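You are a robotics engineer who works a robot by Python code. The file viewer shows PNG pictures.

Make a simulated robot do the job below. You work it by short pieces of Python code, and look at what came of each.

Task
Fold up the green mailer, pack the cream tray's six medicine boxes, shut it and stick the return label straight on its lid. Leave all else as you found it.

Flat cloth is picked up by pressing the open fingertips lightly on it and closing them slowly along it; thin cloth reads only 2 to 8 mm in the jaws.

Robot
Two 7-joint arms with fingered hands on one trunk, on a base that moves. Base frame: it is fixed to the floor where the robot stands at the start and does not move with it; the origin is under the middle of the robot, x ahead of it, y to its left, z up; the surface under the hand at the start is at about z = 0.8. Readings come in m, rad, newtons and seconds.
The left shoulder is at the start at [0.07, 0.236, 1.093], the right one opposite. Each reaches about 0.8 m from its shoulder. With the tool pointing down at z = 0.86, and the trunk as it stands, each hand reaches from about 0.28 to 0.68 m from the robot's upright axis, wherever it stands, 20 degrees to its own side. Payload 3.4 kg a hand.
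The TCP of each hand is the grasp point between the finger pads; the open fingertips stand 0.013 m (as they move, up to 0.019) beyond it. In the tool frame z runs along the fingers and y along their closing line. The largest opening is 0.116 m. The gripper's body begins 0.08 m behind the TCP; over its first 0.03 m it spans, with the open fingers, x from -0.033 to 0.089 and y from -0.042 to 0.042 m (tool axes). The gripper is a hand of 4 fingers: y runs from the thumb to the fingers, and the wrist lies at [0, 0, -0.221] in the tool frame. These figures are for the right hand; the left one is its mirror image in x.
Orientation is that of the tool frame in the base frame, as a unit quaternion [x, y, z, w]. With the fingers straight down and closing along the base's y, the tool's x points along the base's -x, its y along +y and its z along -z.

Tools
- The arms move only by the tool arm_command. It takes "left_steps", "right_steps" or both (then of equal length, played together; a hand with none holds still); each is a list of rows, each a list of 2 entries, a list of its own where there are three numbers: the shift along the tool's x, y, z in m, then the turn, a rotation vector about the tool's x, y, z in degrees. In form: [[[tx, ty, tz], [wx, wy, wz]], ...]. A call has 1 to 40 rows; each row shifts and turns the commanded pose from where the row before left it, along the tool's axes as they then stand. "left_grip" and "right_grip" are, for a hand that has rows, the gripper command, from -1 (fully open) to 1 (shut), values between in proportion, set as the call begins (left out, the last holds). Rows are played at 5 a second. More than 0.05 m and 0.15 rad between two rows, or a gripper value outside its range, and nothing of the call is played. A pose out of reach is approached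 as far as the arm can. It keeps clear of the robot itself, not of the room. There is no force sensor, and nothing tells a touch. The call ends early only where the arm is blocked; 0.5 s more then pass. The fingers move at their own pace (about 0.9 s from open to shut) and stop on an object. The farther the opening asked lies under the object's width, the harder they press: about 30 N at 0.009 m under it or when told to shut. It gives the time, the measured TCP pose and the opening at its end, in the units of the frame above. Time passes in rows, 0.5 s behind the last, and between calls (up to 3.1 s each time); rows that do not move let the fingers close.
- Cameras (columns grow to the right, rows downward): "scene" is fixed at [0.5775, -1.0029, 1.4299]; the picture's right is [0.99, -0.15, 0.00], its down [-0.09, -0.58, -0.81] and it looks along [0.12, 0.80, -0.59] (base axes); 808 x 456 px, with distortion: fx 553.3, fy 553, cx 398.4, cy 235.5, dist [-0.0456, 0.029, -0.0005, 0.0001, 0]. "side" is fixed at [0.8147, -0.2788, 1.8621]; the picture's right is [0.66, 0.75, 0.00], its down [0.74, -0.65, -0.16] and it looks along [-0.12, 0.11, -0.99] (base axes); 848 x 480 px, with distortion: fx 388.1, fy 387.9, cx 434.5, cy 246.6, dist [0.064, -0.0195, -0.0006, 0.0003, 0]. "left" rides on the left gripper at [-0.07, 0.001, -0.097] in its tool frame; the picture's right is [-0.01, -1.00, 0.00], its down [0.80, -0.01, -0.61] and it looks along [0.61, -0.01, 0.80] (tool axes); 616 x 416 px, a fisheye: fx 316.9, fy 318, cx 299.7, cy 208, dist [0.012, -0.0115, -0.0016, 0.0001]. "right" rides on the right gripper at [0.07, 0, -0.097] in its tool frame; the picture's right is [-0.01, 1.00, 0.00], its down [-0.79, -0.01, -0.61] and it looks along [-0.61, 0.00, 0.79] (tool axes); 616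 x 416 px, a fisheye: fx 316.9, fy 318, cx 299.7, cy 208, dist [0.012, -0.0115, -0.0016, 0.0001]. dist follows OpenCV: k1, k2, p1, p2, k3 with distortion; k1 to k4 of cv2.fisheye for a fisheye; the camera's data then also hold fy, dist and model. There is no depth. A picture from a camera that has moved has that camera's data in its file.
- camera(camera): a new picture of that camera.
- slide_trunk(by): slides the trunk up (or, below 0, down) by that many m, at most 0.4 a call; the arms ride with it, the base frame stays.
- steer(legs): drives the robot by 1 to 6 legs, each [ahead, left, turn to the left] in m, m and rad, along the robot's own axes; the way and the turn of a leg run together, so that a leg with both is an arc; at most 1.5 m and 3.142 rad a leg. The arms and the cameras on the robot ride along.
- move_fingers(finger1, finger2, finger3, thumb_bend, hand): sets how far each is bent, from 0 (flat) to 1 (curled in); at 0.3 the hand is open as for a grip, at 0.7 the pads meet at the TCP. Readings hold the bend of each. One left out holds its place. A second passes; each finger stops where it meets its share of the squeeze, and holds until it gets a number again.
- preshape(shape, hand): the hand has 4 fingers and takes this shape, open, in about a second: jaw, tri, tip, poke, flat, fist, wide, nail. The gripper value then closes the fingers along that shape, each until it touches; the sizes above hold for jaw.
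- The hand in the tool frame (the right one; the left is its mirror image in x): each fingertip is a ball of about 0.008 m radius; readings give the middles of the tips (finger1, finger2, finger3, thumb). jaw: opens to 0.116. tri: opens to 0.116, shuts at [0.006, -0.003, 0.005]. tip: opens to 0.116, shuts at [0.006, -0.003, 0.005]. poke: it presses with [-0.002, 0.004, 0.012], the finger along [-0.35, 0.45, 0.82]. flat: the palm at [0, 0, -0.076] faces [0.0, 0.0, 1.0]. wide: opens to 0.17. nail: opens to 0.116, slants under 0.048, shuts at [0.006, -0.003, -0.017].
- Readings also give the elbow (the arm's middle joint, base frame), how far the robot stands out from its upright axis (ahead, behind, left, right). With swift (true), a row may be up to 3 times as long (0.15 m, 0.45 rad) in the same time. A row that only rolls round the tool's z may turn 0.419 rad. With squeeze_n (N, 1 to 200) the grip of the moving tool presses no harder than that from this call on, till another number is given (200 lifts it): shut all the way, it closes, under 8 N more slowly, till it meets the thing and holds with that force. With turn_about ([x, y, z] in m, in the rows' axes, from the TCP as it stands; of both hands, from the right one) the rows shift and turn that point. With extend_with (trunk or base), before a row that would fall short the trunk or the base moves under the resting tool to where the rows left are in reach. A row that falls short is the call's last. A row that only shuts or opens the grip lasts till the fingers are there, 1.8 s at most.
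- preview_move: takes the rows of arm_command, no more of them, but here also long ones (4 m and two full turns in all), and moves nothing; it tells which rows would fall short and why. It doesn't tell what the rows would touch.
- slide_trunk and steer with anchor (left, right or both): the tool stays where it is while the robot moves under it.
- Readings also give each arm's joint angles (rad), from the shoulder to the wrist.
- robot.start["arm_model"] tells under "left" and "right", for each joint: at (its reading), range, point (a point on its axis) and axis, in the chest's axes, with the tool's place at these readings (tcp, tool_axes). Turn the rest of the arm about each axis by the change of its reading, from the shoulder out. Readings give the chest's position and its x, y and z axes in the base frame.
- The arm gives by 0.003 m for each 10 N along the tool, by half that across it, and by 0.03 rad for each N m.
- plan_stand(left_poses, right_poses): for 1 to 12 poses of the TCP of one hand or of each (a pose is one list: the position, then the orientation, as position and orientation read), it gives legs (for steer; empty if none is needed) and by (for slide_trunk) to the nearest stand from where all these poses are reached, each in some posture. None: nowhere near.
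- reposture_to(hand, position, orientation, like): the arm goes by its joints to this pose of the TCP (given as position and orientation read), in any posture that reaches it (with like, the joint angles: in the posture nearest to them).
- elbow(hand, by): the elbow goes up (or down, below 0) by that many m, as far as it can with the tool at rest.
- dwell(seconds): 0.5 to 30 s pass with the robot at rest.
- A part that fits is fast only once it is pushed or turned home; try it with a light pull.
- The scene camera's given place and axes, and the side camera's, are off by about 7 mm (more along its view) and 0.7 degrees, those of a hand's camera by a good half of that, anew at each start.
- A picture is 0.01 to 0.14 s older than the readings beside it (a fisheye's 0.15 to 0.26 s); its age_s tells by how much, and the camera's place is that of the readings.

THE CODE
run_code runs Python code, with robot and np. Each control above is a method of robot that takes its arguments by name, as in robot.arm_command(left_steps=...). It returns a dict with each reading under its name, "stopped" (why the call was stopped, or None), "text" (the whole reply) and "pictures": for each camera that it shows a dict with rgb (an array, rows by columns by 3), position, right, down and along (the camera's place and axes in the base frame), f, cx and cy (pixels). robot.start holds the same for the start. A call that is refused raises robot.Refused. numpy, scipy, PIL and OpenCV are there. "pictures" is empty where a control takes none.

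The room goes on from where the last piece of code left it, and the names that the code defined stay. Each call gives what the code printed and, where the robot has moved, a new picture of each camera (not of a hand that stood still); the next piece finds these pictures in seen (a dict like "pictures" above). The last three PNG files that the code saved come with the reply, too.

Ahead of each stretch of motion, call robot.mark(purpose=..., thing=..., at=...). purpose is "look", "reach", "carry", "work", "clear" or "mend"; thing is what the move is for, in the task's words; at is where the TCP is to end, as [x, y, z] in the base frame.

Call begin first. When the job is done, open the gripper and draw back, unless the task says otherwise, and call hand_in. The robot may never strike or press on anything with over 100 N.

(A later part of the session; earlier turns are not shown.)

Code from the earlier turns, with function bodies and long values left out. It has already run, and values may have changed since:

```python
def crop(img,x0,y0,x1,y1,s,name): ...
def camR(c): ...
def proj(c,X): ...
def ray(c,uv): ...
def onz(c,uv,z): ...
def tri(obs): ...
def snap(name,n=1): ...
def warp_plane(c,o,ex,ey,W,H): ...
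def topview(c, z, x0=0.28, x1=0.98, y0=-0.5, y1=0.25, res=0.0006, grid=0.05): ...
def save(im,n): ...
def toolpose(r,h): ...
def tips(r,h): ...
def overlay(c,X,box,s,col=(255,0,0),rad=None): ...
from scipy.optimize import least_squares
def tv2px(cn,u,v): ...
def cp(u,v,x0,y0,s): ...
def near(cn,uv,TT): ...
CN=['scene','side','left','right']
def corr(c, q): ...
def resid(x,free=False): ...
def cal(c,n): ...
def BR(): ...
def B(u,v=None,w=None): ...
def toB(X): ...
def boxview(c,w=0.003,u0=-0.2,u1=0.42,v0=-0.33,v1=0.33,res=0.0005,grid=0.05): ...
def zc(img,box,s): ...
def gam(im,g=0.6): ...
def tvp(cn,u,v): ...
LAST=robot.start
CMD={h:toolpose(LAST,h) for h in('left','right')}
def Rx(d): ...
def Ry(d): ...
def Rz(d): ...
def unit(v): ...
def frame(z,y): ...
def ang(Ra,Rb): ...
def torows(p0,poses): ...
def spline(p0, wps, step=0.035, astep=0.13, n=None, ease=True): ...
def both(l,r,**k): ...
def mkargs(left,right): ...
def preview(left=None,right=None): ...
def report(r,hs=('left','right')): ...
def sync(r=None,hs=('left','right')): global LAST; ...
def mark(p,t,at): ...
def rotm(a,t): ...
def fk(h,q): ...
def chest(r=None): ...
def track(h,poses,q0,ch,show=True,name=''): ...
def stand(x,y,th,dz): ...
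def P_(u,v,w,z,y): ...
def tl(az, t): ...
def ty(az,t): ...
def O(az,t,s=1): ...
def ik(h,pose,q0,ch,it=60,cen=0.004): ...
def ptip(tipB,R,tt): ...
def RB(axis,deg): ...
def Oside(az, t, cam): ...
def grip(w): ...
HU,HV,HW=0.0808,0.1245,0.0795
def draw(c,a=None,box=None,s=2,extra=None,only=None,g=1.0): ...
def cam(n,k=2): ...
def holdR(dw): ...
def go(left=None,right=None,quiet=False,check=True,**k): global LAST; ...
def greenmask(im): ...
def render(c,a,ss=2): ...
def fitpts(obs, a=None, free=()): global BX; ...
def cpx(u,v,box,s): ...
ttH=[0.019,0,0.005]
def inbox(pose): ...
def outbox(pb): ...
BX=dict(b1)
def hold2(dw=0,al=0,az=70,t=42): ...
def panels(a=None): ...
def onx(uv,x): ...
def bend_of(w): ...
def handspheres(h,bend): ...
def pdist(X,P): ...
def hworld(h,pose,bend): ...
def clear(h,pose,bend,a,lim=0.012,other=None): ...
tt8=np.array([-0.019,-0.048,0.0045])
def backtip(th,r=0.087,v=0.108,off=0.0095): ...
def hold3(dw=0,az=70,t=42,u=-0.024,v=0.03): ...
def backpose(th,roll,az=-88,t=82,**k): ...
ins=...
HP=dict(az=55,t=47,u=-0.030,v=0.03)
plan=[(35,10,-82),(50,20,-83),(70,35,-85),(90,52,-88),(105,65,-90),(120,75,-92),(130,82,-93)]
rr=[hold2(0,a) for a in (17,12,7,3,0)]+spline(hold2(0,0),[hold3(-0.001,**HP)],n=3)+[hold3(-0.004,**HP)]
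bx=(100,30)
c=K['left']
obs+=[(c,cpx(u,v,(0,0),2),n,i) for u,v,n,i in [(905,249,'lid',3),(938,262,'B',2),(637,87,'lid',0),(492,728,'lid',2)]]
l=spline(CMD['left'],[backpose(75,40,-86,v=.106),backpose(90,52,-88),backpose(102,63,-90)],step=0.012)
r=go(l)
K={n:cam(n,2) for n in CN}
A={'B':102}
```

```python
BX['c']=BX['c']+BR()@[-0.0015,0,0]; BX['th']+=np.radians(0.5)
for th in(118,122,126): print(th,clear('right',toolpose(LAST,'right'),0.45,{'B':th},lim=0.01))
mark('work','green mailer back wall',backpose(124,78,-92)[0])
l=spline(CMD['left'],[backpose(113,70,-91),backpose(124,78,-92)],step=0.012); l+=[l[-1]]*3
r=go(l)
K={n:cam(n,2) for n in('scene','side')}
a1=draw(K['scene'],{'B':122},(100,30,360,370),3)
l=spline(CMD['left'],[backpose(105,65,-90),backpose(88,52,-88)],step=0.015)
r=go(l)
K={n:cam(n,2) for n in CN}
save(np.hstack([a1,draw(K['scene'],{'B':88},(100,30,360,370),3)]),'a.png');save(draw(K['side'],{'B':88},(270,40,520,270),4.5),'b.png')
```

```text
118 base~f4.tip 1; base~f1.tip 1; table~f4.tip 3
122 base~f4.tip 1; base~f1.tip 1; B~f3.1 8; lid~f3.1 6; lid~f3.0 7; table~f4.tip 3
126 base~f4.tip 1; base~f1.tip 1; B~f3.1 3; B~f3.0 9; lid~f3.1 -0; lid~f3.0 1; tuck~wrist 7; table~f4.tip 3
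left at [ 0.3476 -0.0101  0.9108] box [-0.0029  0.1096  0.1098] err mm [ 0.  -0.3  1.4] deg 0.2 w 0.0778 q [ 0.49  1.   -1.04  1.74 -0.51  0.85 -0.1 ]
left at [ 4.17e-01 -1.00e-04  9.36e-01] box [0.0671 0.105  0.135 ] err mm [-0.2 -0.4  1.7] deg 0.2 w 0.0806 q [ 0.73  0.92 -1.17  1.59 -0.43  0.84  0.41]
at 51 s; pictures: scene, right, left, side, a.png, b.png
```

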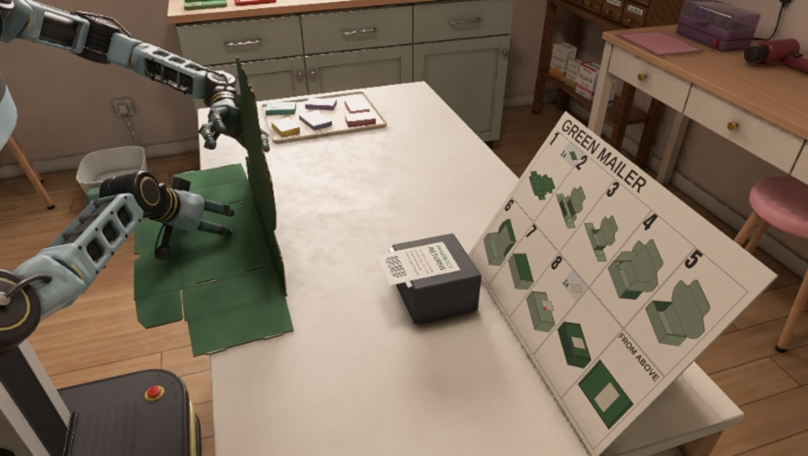

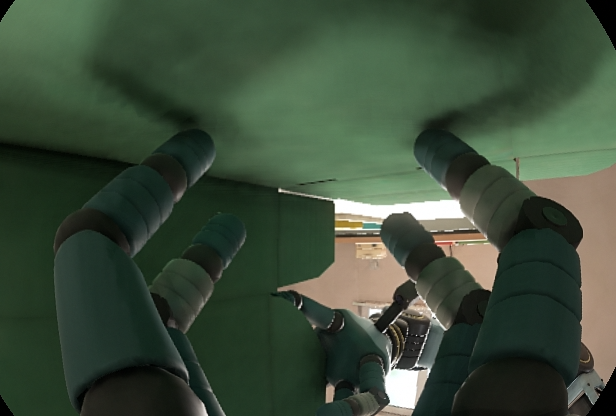

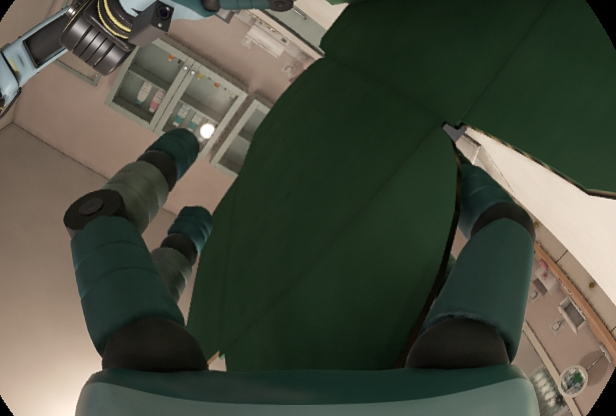

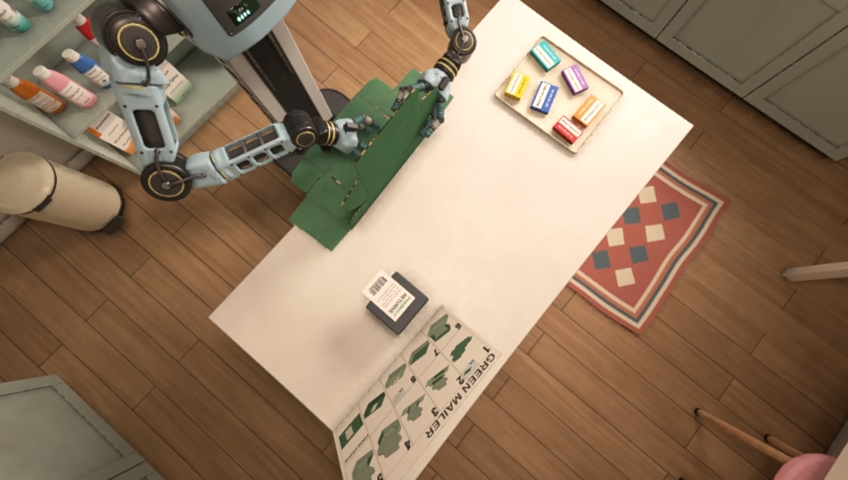

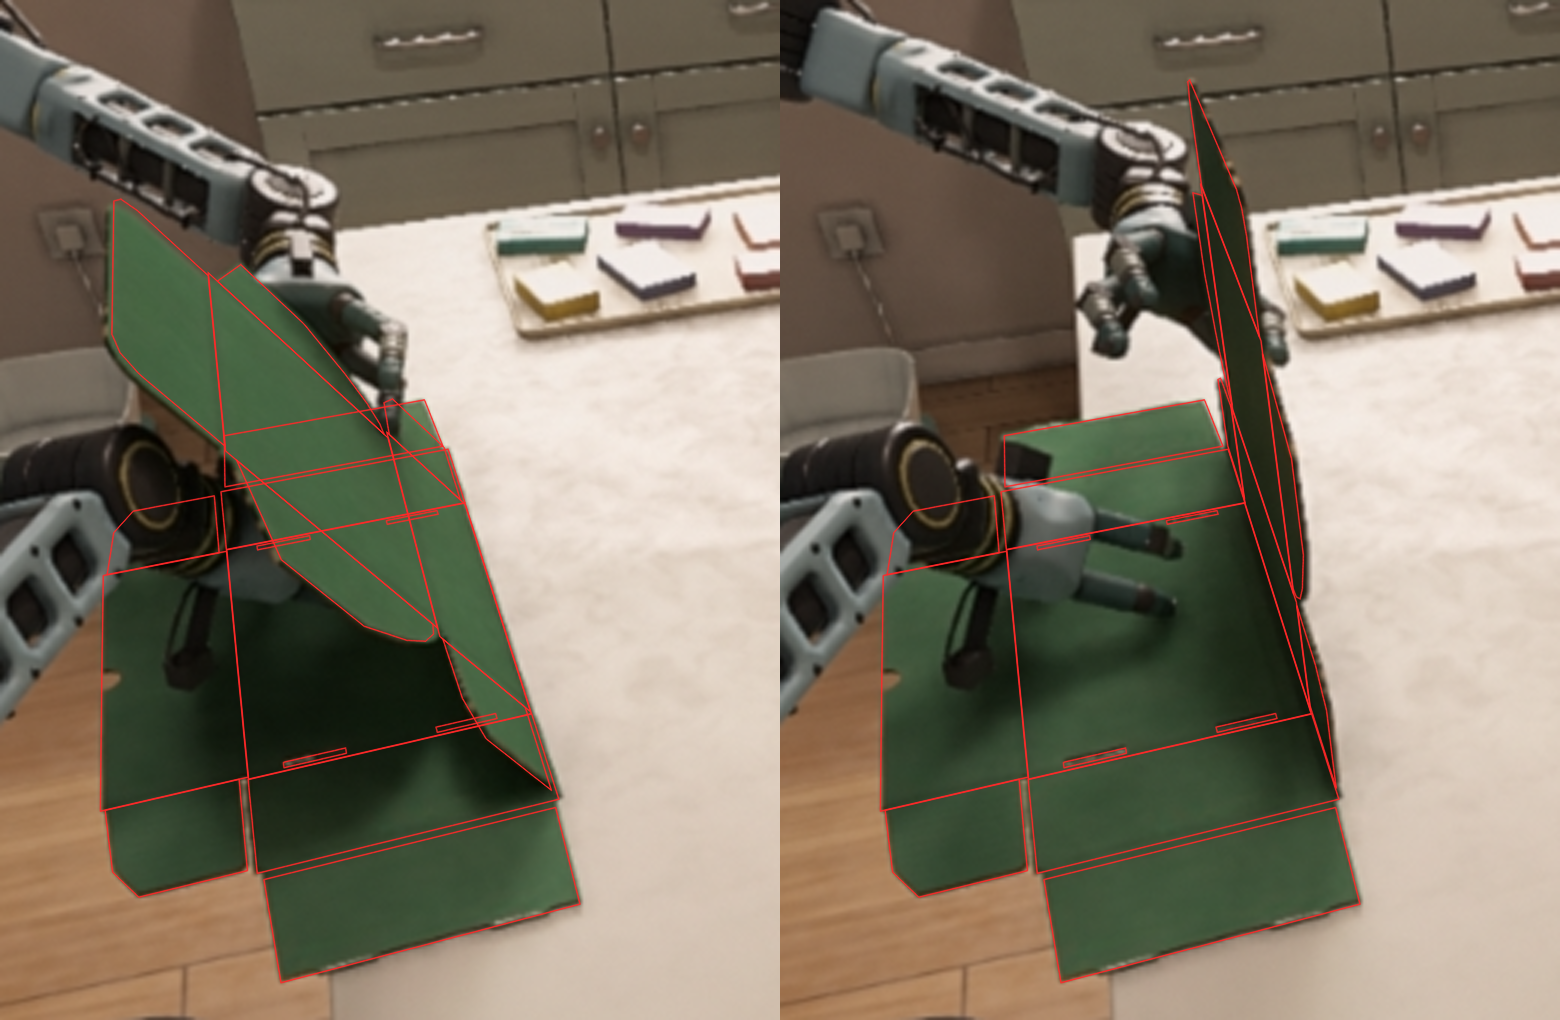

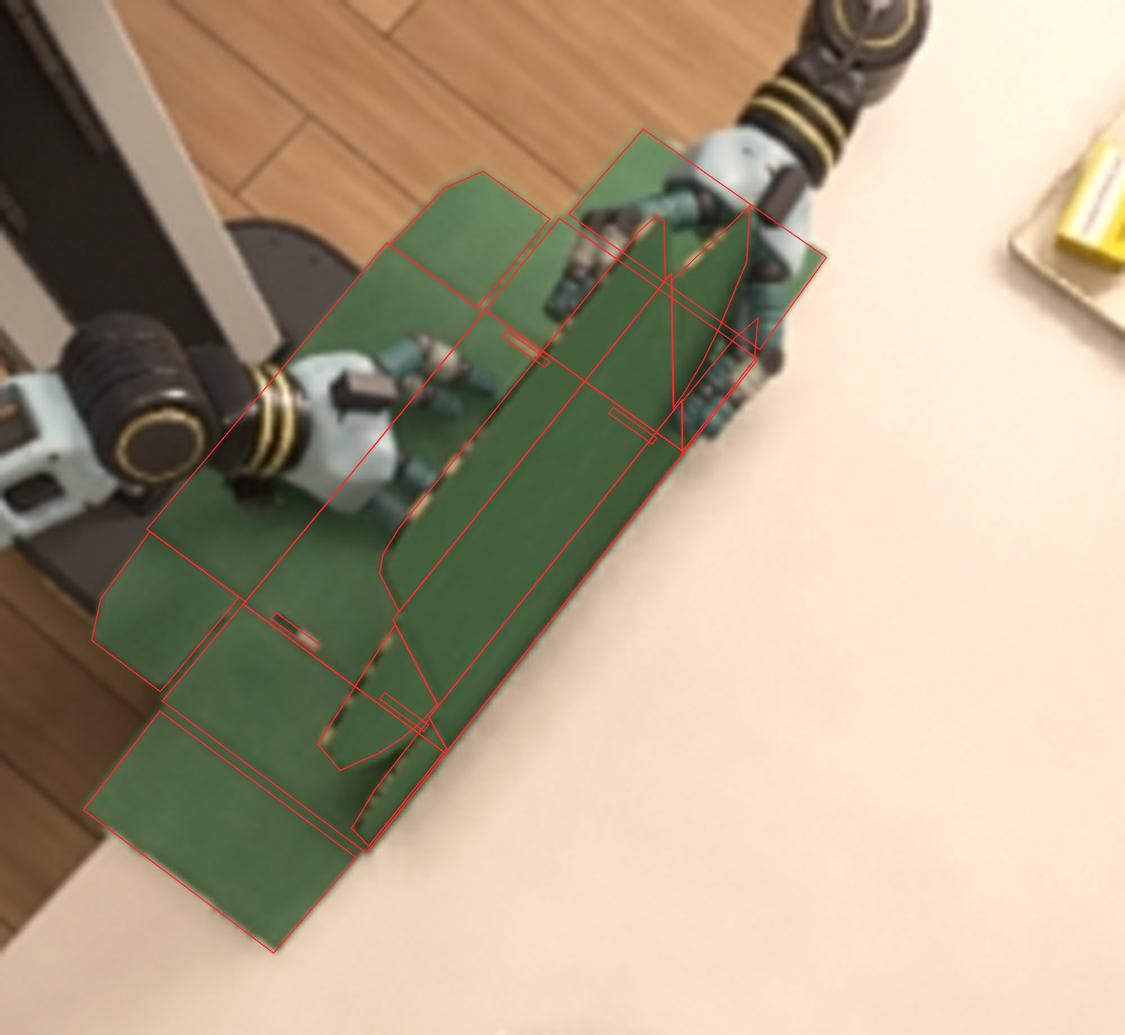

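```python
mark('clear','green mailer back wall',backpose(66,33,-85)[0])
l=spline(CMD['left'],[backpose(77,42,-86),backpose(66,33,-85)],step=0.015)
r=go(l); print(r['right_fingertips'],r['right_bend'])
K={n:cam(n,2) for n in CN}
save(draw(K['scene'],{'B':75},(100,30,360,370),3),'a.png');save(draw(K['left'],{'B':75},None,2),'b.png')
```

```text
left at [0.4633 0.0104 0.9304] box [0.1145 0.1056 0.1294] err mm [-0.4  1.   1. ] deg 0.4 w 0.08 q [ 0.83  0.82 -1.23  1.39 -0.38  0.87  0.72]
[[0.0184, 0.0416, 0.0045], [-0.0186, 0.0431, 0.0046], [-0.0195, -0.0441, 0.0051], [0.018, -0.0419, 0.005]] [0.47, 0.46, 0.46, 0.46]
at 53 s; pictures: scene, right, left, side, a.png, b.png
```

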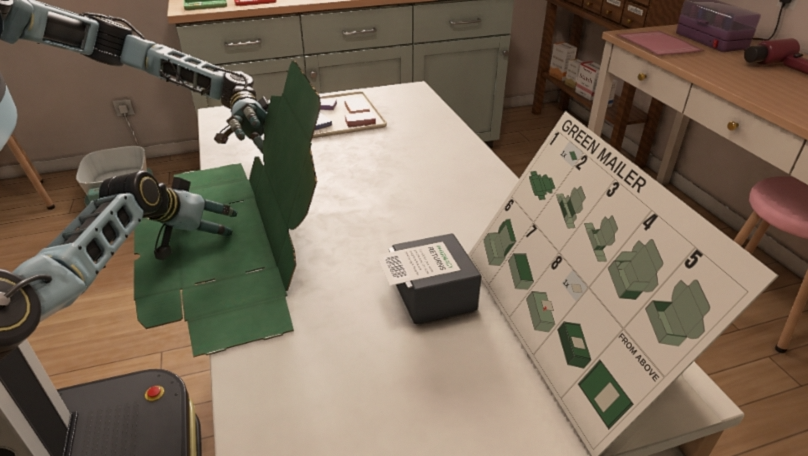

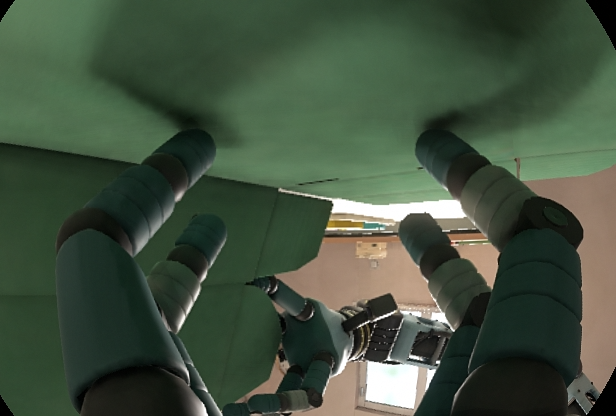

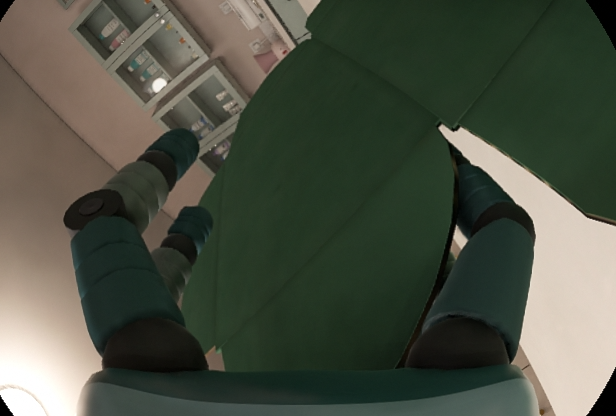

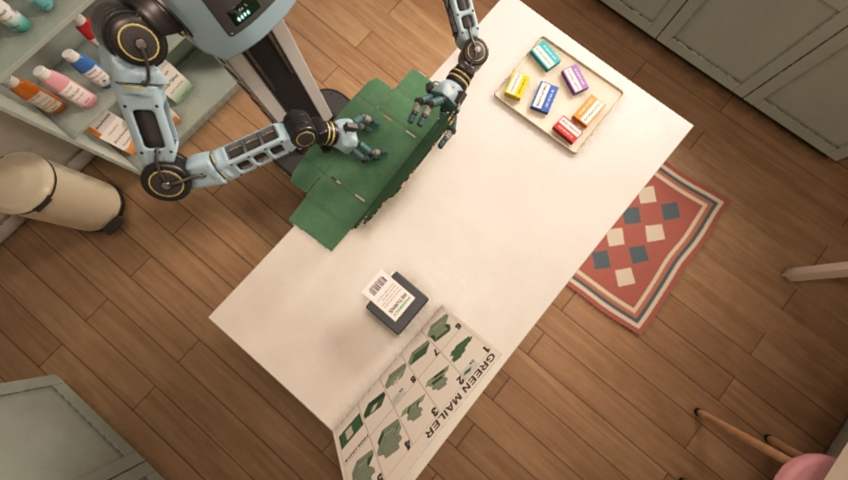

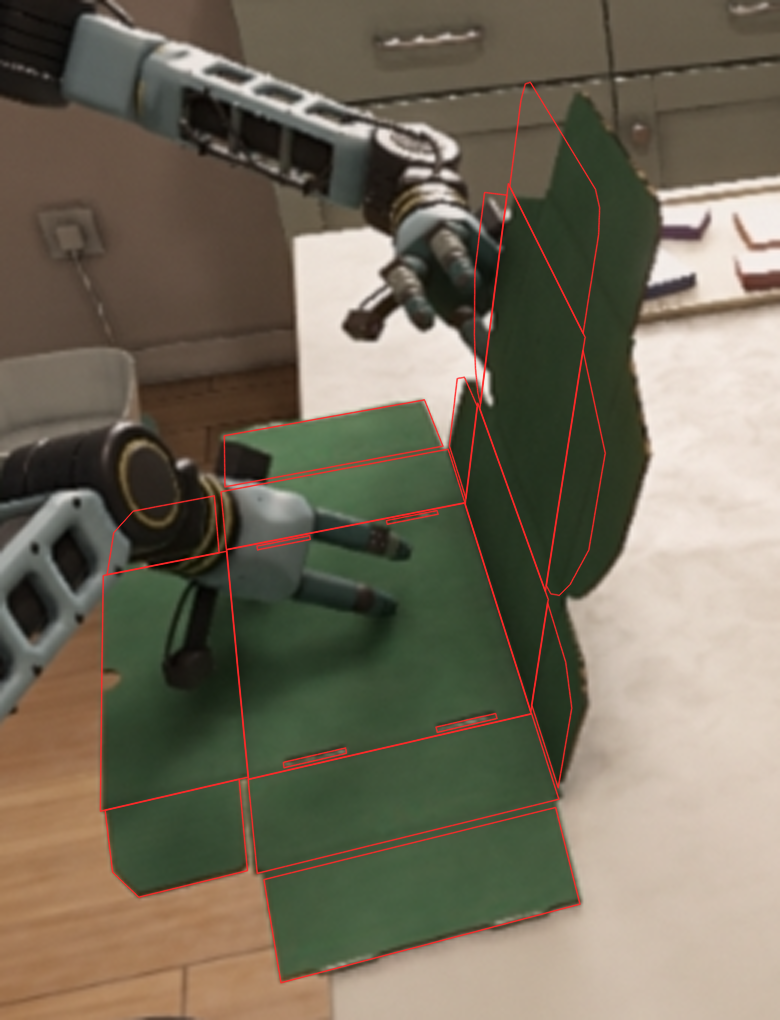

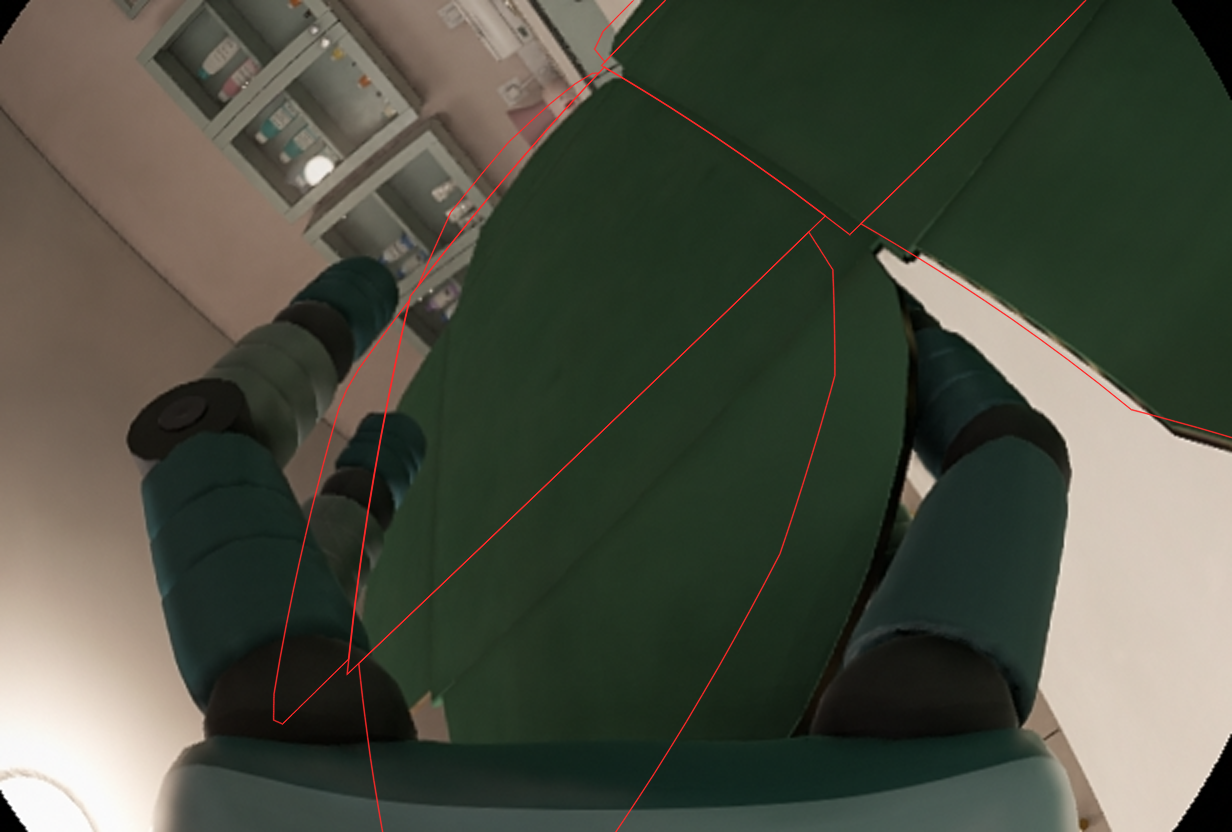

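```python
c=K['left']
obs=[(c,cpx(u,v,(0,0),2),n,i) for u,v,n,i in [(878,246,'lid',3),(908,262,'B',2),(622,77,'lid',0),(432,693,'lid',2)]]
c=K['scene'];bx=(100,30)
obs+=[(c,cpx(u,v,bx,3),n,i) for u,v,n,i in [(281,982,'iR',1),(580,903,'iR',2),(424,401,'iL',2),(139,896,'eFR',3),(568,595,'lid',0),(548,198,'lid',2)]]
A=fitpts(obs,{'B':70},('B','lid'))
print(clear('left',toolpose(LAST,'left'),0.43,A))
aF={'B':145,'lid':-40}
ttU=np.array([0.0,-0.006,0.005])
opts={}
for az,t,u in[(30,40,-0.024),(45,40,-0.028),(20,38,-0.022)]:
    opts['up%d'%az]=ptip([u,0.075,0.010],O(az,t,1),ttU)
for az,t,u in[(25,50,-0.018),(35,55,-0.02),(45,60,-0.02)]:
    opts['hz%d'%az]=ptip([u,0.075,0.010],Oside(az,t,-1),ttH)
for n,ps in opts.items():
    print(n,clear('right',ps,0.71,aF,lim=0.01))
    path=spline(CMD['right'],[ps]); print('   ',robot.preview_move(right_steps=torows(CMD['right'],path))['text'].split('\n')[0][:200])
    track('right',path,LAST['right_joint angles'],chest())
```

```text
pose [ 0.3697 -0.1201  0.    ] 13.08 {'B': 61.6, 'lid': 8.8} res 9.6
B~f4.tip 6; B~f4.2 6; eBL~f4.1 8; eBL~f4.0 8; lid~f4.2 1; lid~f4.tip 1; wL~f3.0 0; wL~f4.1 0
up30 base~f4.tip 0; base~f3.tip 0; F~f4.1 7; lid~f2.1 6; lid~f2.0 8; table~f3.tip 2
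    right hand would fall short: row 6, 7, 8, 9, 10, 11, 12, 13, 14, 15 (row 6: joint 5 at its end (1 is at the shoulder); short by 0.003 m and 0.105 rad; another posture of the arm reaches the last pose;
 right maxerr 0.015 0.21 q [-0.19  0.16 -0.55  2.09 -2.86  1.13  3.  ] margin [0.96 0.56 1.47 0.38 0.   0.87 0.  ] elbow [ 0.04 -0.4   0.92]
up45 base~f4.tip 0; base~f3.tip 0; F~f4.1 7; lid~f2.1 8; lid~f2.0 9; table~f3.tip 2
    right hand would fall short: row 12, 14 (row 12: joint 5, 7 at its end (1 is at the shoulder); short by 0.004 m and 0.07 rad; another posture of the arm reaches the last pose; with extend_with the rob
 right maxerr 0.004 0.05 q [-0.08  0.25 -0.68  2.09 -2.86  1.17  3.  ] margin [1.07 0.65 1.46 0.39 0.   0.83 0.  ] elbow [ 0.07 -0.41  0.92]
up20 base~f4.tip 0; base~f3.tip 0; F~f4.1 9; lid~f2.1 5; lid~f2.0 7; table~f3.tip 2
    right hand would fall short: row 5, 6, 7, 8, 9, 10, 11, 12, 13, 14, 15, 16 (row 5: joint 5 at its end (1 is at the shoulder); short by 0.003 m and 0.105 rad; another posture of the arm reaches the las
 right maxerr 0.023 0.33 q [-0.25  0.08 -0.47  2.08 -2.86  1.13  3.  ] margin [0.88 0.48 1.48 0.38 0.   0.87 0.  ] elbow [ 0.03 -0.38  0.92]
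hz25 base~f1.tip 0; base~f4.tip 0; B~f3.tip 4; B~f3.2 5; lid~f3.tip 4; lid~f3.2 5; table~f1.tip 2
    right hand would fall short: row 2, 3, 4, 5, 6 (row 2: joint 5 at its end (1 is at the shoulder); short by 0.004 m and 0.035 rad; another posture of the arm reaches the last pose; with extend_with the
 right maxerr 0.014 0.19 q [-0.67 -0.4  -0.32  2.08 -2.86  0.72  0.67] margin [0.48 0.   1.48 0.39 0.   1.05 1.1 ] elbow [-0.08 -0.27  0.98]
hz35 base~f1.tip 0; base~f4.tip 0; F~cam 5; B~f3.tip 8; B~f3.2 9; lid~f3.1 6; lid~f3.tip 8; table~f1.tip 2
    right hand would fall short: row 2, 3, 4 (row 2: joint 5 at its end (1 is at the shoulder); short by 0.007 m and 0.052 rad; another posture of the arm reaches the last pose; with extend_with the robot
 right maxerr 0.004 0.05 q [-0.64 -0.4  -0.32  2.1  -2.86  0.82  0.6 ] margin [0.52 0.   1.5  0.39 0.   1.09 1.11] elbow [-0.08 -0.27  0.98]
hz45 base~f1.tip 0; base~f4.tip 0; F~cam -5; lid~f3.1 4; lid~f3.0 7; table~f1.tip 2
    every row is in reach
 right maxerr 0.000 0.00 q [-0.29  0.27 -0.59  2.08 -2.8   0.68  1.23] margin [0.86 0.67 1.5  0.4  0.02 1.27 1.15] elbow [ 0.02 -0.43  0.93]
at 53 s; pictures: scene, side
```

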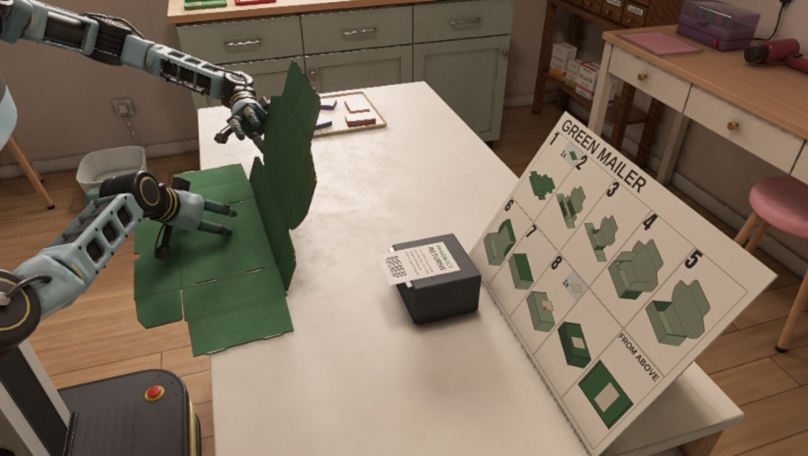

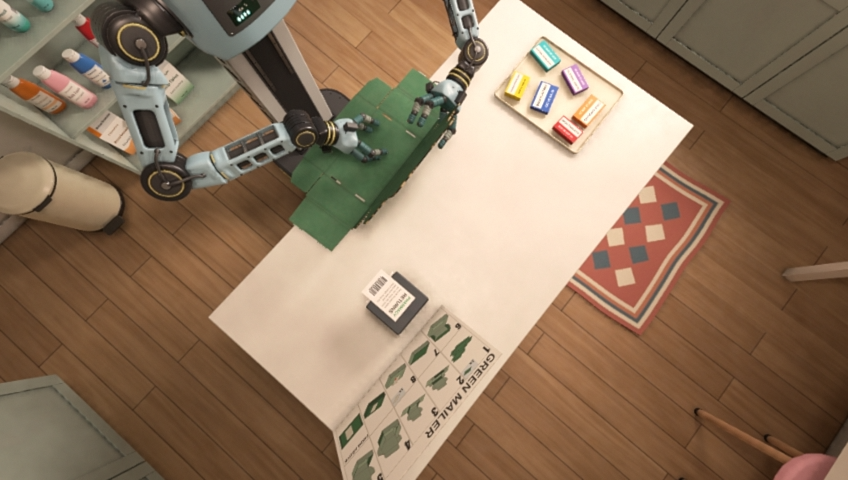

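```python
BX=dict(c=np.array([0.3732,-0.1167,0]),th=np.radians(12.03))
def fitpts(obs,a=None,free=(),fixpose=False,verbose=True):
    global BX
    a=dict(a or {}); b0=dict(BX); wp=1e5 if fixpose else 1
    def f(x):
        global BX
        BX=dict(c=b0['c']+[x[0],x[1],0],th=b0['th']+x[2]); aa=dict(a); aa.update({k:x[3+i] for i,k in enumerate(free)}); P=panels(aa); r=[]
        for c,uv,n,i in obs:
            X=B(P[n][i]); r.append((proj(c,X)-uv)*np.linalg.norm(X-c['position'])/c['f']*1000)
        return np.concatenate(r+[x[:3]*[20,20,3]*wp])
    s=least_squares(f,np.r_[0,0,0,[a.get(k,0) for k in free]],x_scale=np.r_[.01,.01,.1,[10]*len(free)]); f(s.x)
    a.update({k:s.x[3+i] for i,k in enumerate(free)})
    print('pose',np.round(BX['c'],4),round(np.degrees(BX['th']),2),{k:round(float(v),1) for k,v in a.items()},'res mm',np.round(np.linalg.norm(s.fun[:-3].reshape(-1,2),axis=1),1)); return a
A=fitpts(obs,{'B':70},('B','lid'))
mark('clear','green mailer back wall',backpose(52,22,-83)[0])
r=go(spline(CMD['left'],[backpose(52,22,-83)],step=0.015))
K={n:cam(n,2) for n in CN}
save(draw(K['scene'],A,(100,30,360,370),3),'a.png');save(draw(K['left'],A,None,2),'b.png')
```

```text
pose [ 0.375  -0.1209  0.    ] 12.65 {'B': 66.0, 'lid': 3.9} res mm [ 4.   5.   3.9  0.6  5.5  4.8  2.1 16.4  1.6  4.3]
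left at [0.4907 0.0115 0.9188] box [0.1419 0.1039 0.1178] err mm [ 0.1 -1.4  1.3] deg 0.3 w 0.08 q [ 0.87  0.75 -1.26  1.26 -0.34  0.87  0.88]
at 54 s; pictures: scene, left, side, a.png, b.png
```

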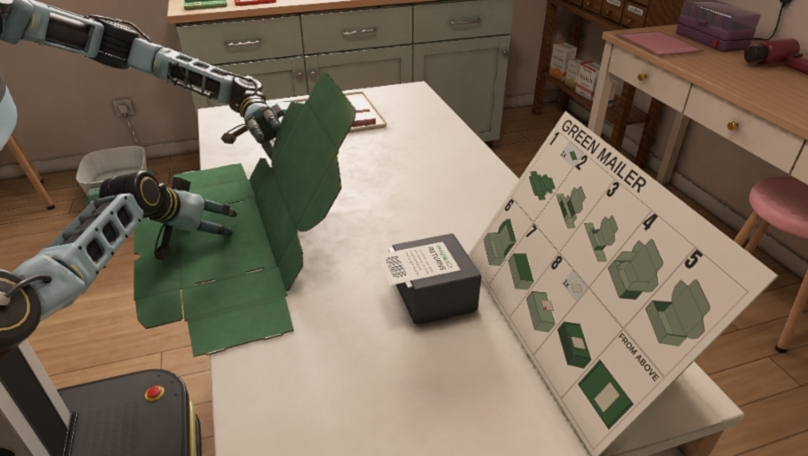

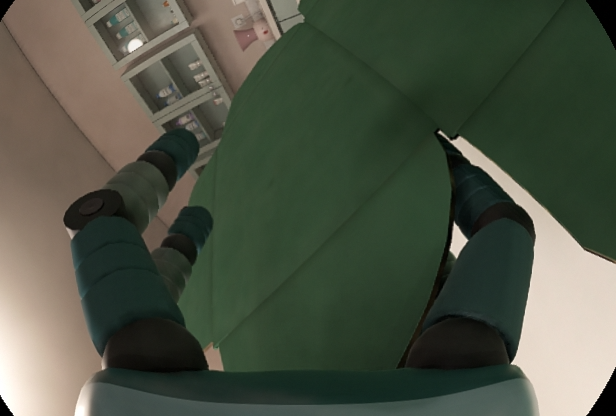

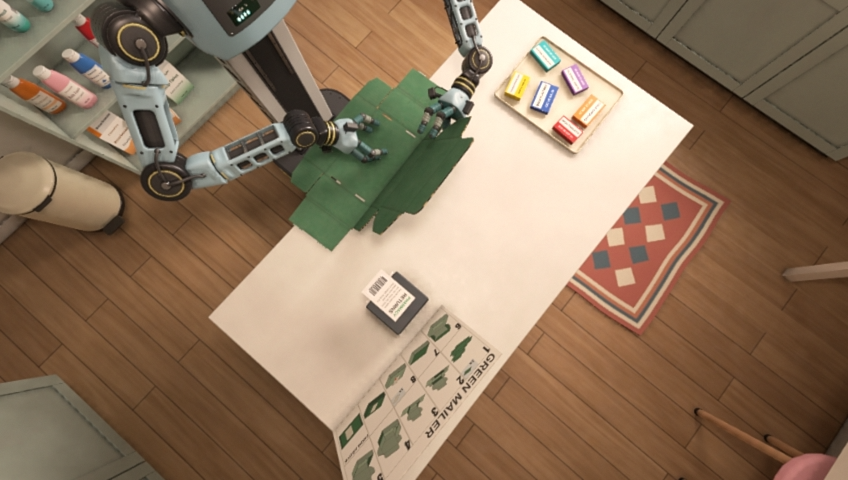

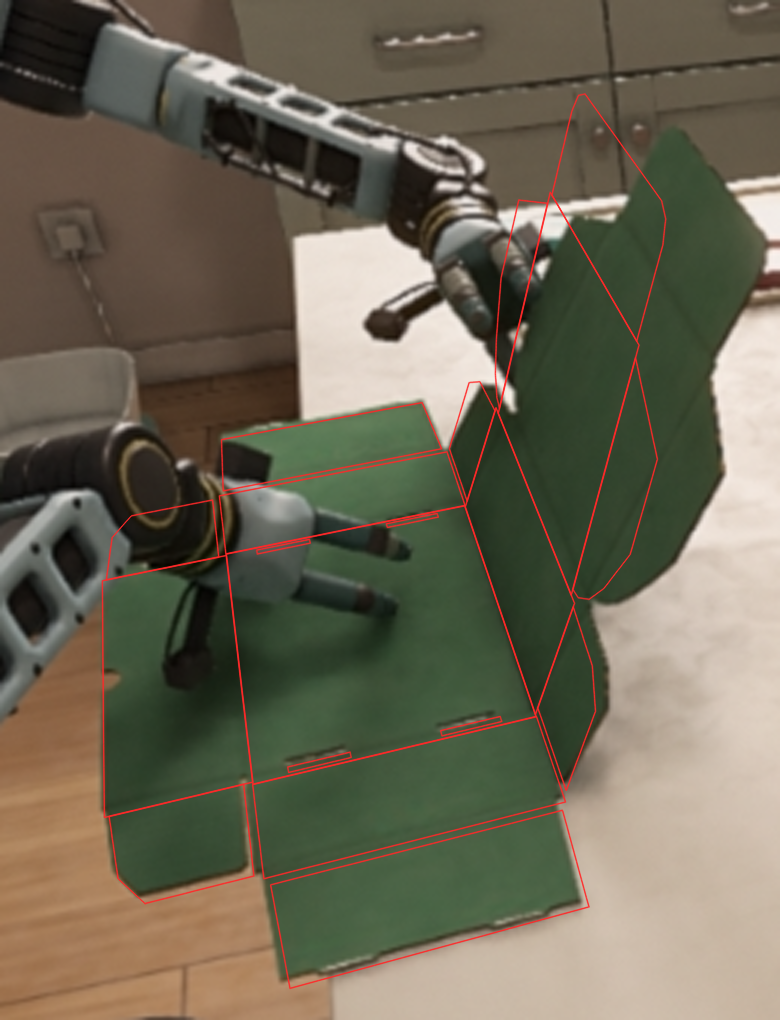

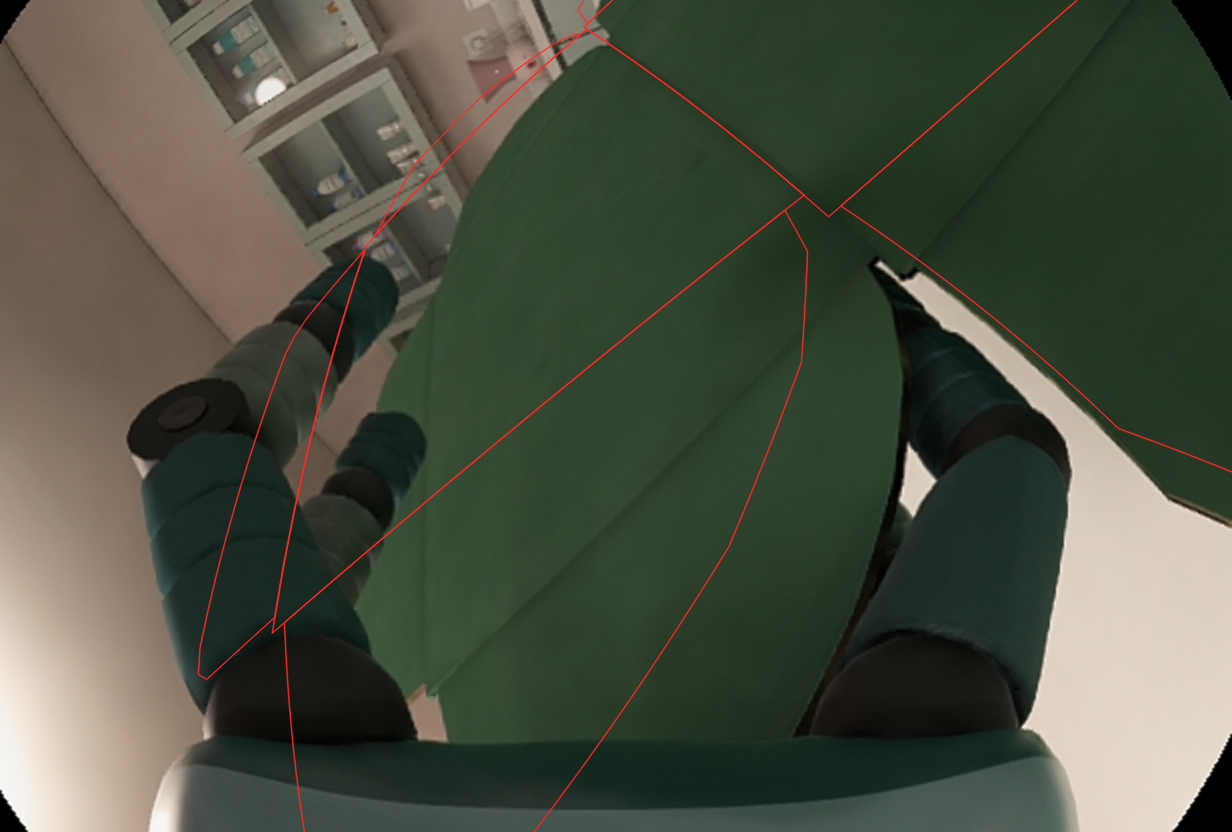

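```python
BX=dict(c=np.array([0.3732,-0.1167,0]),th=np.radians(12.03))
mark('clear','green mailer back wall',backpose(30,8,-82,v=0.118)[0])
r=go(spline(CMD['left'],[backpose(41,15,-82,v=0.115),backpose(30,8,-82,v=0.118)],step=0.015))
K={n:cam(n,2) for n in CN}
save(draw(K['scene'],{'B':45},(100,30,420,370),3),'a.png');save(draw(K['left'],{'B':45},None,2),'b.png')
```

```text
left at [0.5173 0.0344 0.8912] box [0.1724 0.1177 0.0902] err mm [-0.8  0.6  2.6] deg 0.5 w 0.08 q [ 0.9   0.6  -1.29  0.92 -0.29  1.04  1.03]
at 56 s; pictures: scene, left, side, a.png, b.png
```

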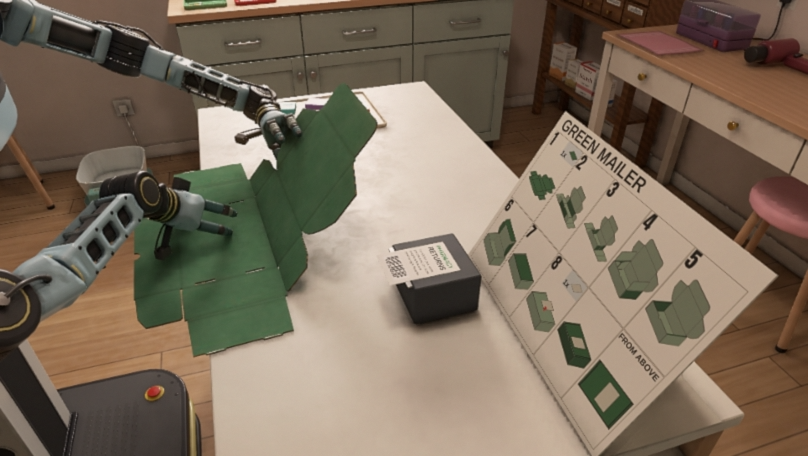

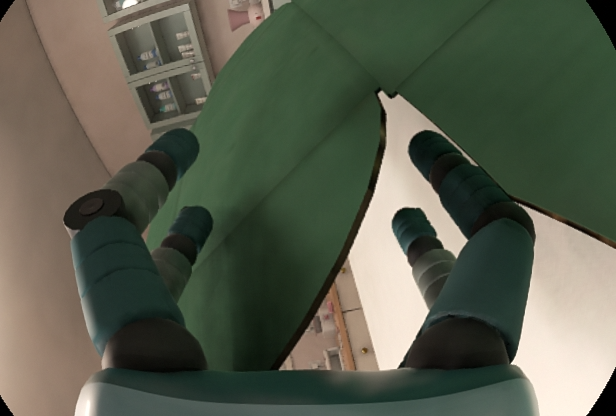

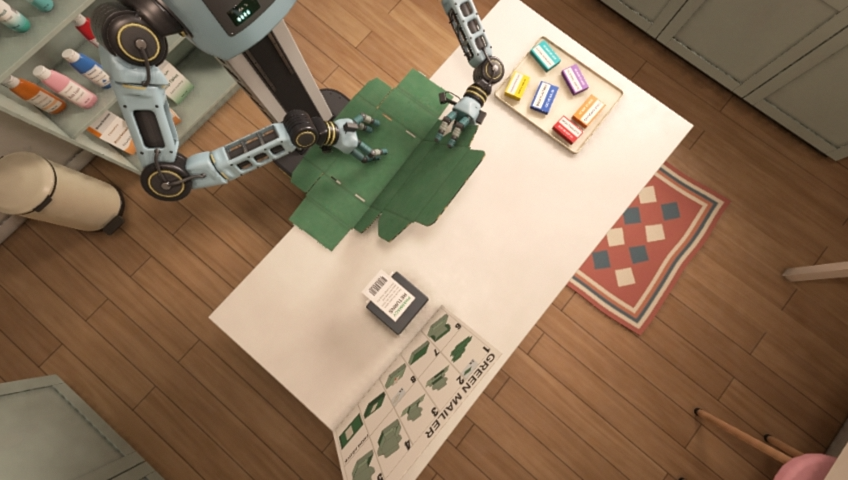

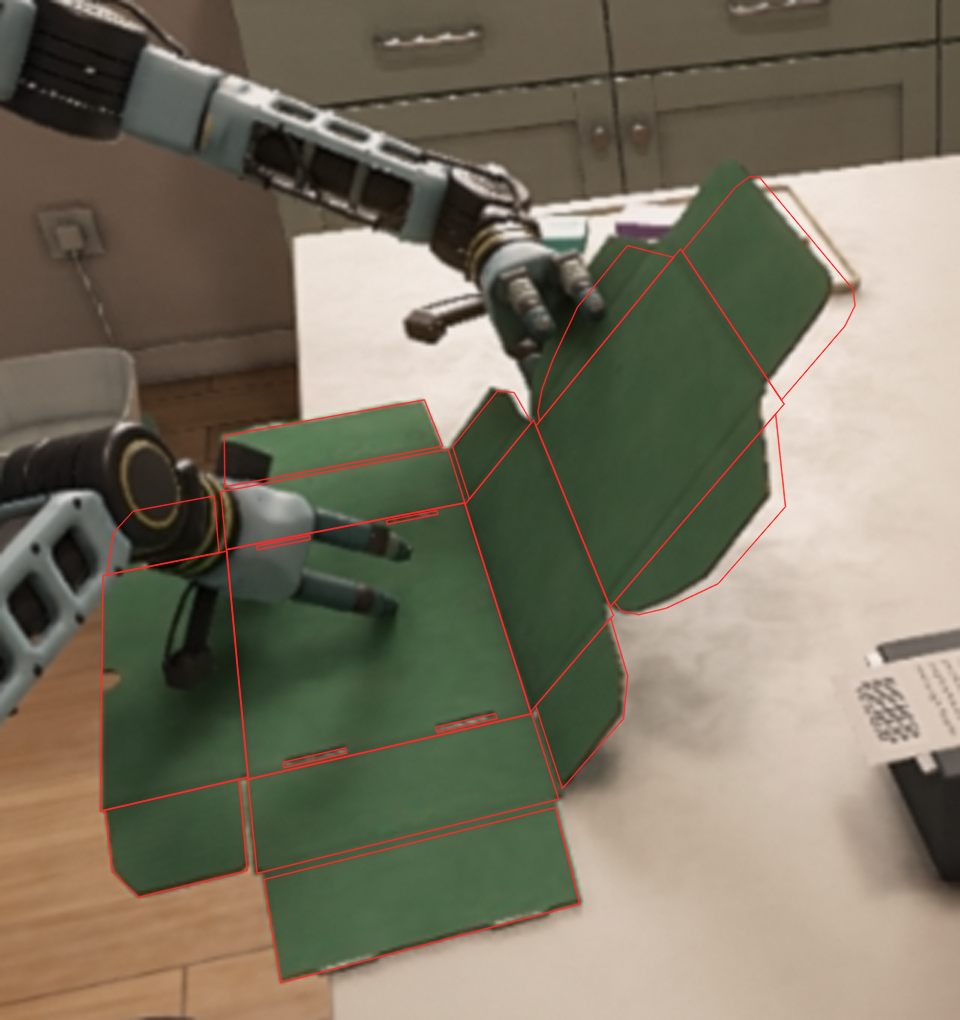

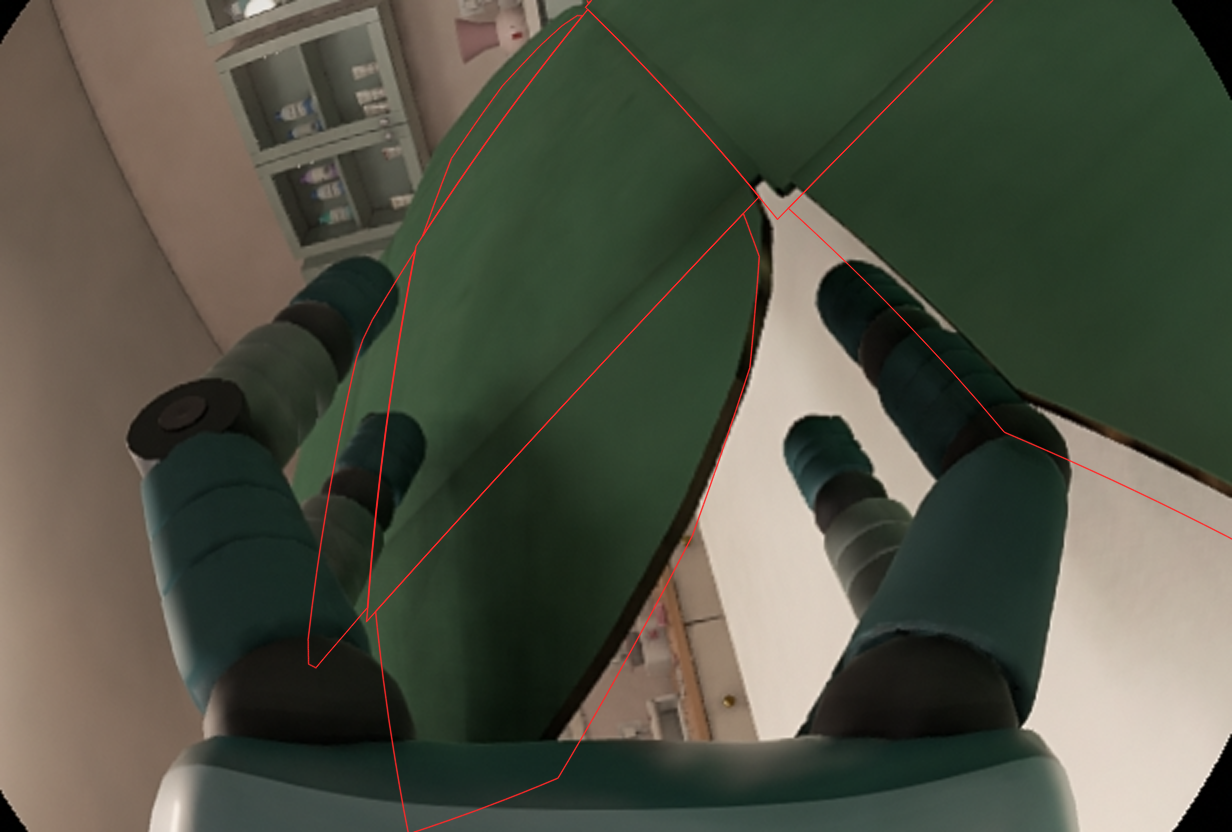

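```python
A={'B':46,'lid':4}
tt3=np.array([0.019,-0.048,0.0045])
def fronttip(th,r,v,off=0.0095):
    t=np.radians(th); return np.array([-HU-r*np.cos(t)-off*np.sin(t),v,0.002+r*np.sin(t)-off*np.cos(t)])
RFW=O(-55,57,1); vF=0.085
def frontpose(th,r,off=0.0095): return ptip(fronttip(th,r,vF,off),RFW,tt3)
def hold4(dw=0): return ptip([0.055,0.035,0.010+dw],Oside(98,42,-1),ttH)
fplan=[(0,0.063,0.028),(15,0.064,0.016),(35,0.065,0.011),(60,0.065,.0095),(90,0.065,.0095),(120,0.065,.0095),(145,0.065,.0095),(168,0.065,.0095)]
for th,r_,off in fplan:
    a=dict(A,F=th); ps=frontpose(th,r_,off)
    print(th,'L:',clear('left',ps,0.43,a,lim=.01,other=('right',hold4(),0.62)),'| R:',clear('right',hold4(),0.62,a,lim=0.012))
app=[ptip([0.15,0.24,0.05],O(-80,78,1),tt8),ptip([-0.05,0.20,0.06],O(-68,68,1),tt8),ptip([-0.185,0.13,0.03],RFW,tt3),ptip([-0.18,0.12,-0.02],RFW,tt3)]
cp_,cR=chest()
for back in(0,0.06):
    ch=(cp_-back*cR[:,0],cR)
    q,_=track('left',spline(CMD['left'],app+[frontpose(*fplan[0])],step=.06),LAST['left_joint angles'],ch,name='app')
    track('left',[frontpose(*p) for p in fplan],q,ch,name='fold')
    track('right',[hold4()]*2,LAST['right_joint angles'],ch,name='hold')
preview(left=spline(CMD['left'],app+[frontpose(*p) for p in fplan],step=.045));
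```

```text
0 L: F~f3.0 0; F~f3.1 7; eFL~f3.0 2; eFL~f3.1 9 | R: base~f1.tip 0; base~f4.tip 0; B~f4.1 -0; B~f4.tip 2; table~f1.tip 2
15 L: F~f3.1 0; F~f3.2 2; eFL~f3.1 7; eFL~f3.0 7 | R: base~f1.tip 0; base~f4.tip 0; B~f4.1 -0; B~f4.tip 2; table~f1.tip 2
35 L: F~f3.1 1; F~f3.2 1; eFL~f3.1 10 | R: base~f1.tip 0; base~f4.tip 0; B~f4.1 -0; B~f4.tip 2; table~f1.tip 2
60 L: F~f3.tip 1; F~f3.2 3 | R: base~f1.tip 0; base~f4.tip 0; B~f4.1 -0; B~f4.tip 2; table~f1.tip 2
90 L: F~f3.tip 2; F~f3.2 5 | R: base~f1.tip 0; base~f4.tip 0; B~f4.1 -0; B~f4.tip 2; table~f1.tip 2
120 L: F~f3.tip 1; F~f3.2 6 | R: base~f1.tip 0; base~f4.tip 0; B~f4.1 -0; B~f4.tip 2; table~f1.tip 2
145 L: F~f3.tip 2; F~f3.2 6; HAND f2.tip~f2.0 38 | R: base~f1.tip 0; base~f4.tip 0; B~f4.1 -0; B~f4.tip 2; table~f1.tip 2
168 L: F~f3.tip 1; F~f3.2 5; HAND f2.tip~f2.0 17 | R: base~f1.tip 0; base~f4.tip 0; B~f4.1 -0; B~f4.tip 2; table~f1.tip 2
app left maxerr 0.018 0.08 q [ 0.48  0.97 -1.76  2.34  2.52  0.73 -1.9 ] margin [1.49 0.98 0.79 0.   0.34 0.78 1.1 ] elbow [0.04 0.32 1.03]
fold left maxerr 0.014 0.04 q [ 1.49  0.79 -2.31  2.27  2.79  0.65 -1.42] margin [1.39 1.19 0.22 0.   0.   1.18 1.05] elbow [0.17 0.31 1.16]
hold right maxerr 0.000 0.00 q [ 0.7   0.41 -0.94  1.4  -1.71  1.24  0.43] margin [1.85 0.8  1.62 1.11 1.14 0.76 2.57] elbow [ 0.26 -0.42  1.01]
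app left maxerr 0.011 0.06 q [ 0.48  0.94 -1.56  2.25 -0.36 -0.6   1.08] margin [1.54 0.67 0.98 0.   2.33 0.55 1.71] elbow [-0.01  0.31  1.03]
fold left maxerr 0.000 0.00 q [ 0.84  0.9  -1.5   2.09  0.28 -0.48  0.77] margin [1.63 1.3  1.01 0.06 2.51 1.29 1.93] elbow [0.05 0.31 1.07]
hold right maxerr 0.000 0.00 q [ 0.82  0.22 -0.86  1.02 -1.72  1.31  0.24] margin [1.96 0.62 1.7  0.99 1.12 0.69 2.76] elbow [ 0.22 -0.38  1.02]
left hand would fall short: row 12, 13, 14 (row 12: joint 4 at its end (1 is at the shoulder); short by 0.047 m and 0.07 rad; another posture of the arm reaches the last pose; with extend_with the robot looks for a place from which the rows are in reach)
left fingertips at the last pose, as now bent (base frame): [[0.349, -0.101, 0.907], [0.375, -0.073, 0.907], [0.337, -0.038, 0.826], [0.311, -0.066, 0.826]]
at 56 s; pictures: scene, side
```

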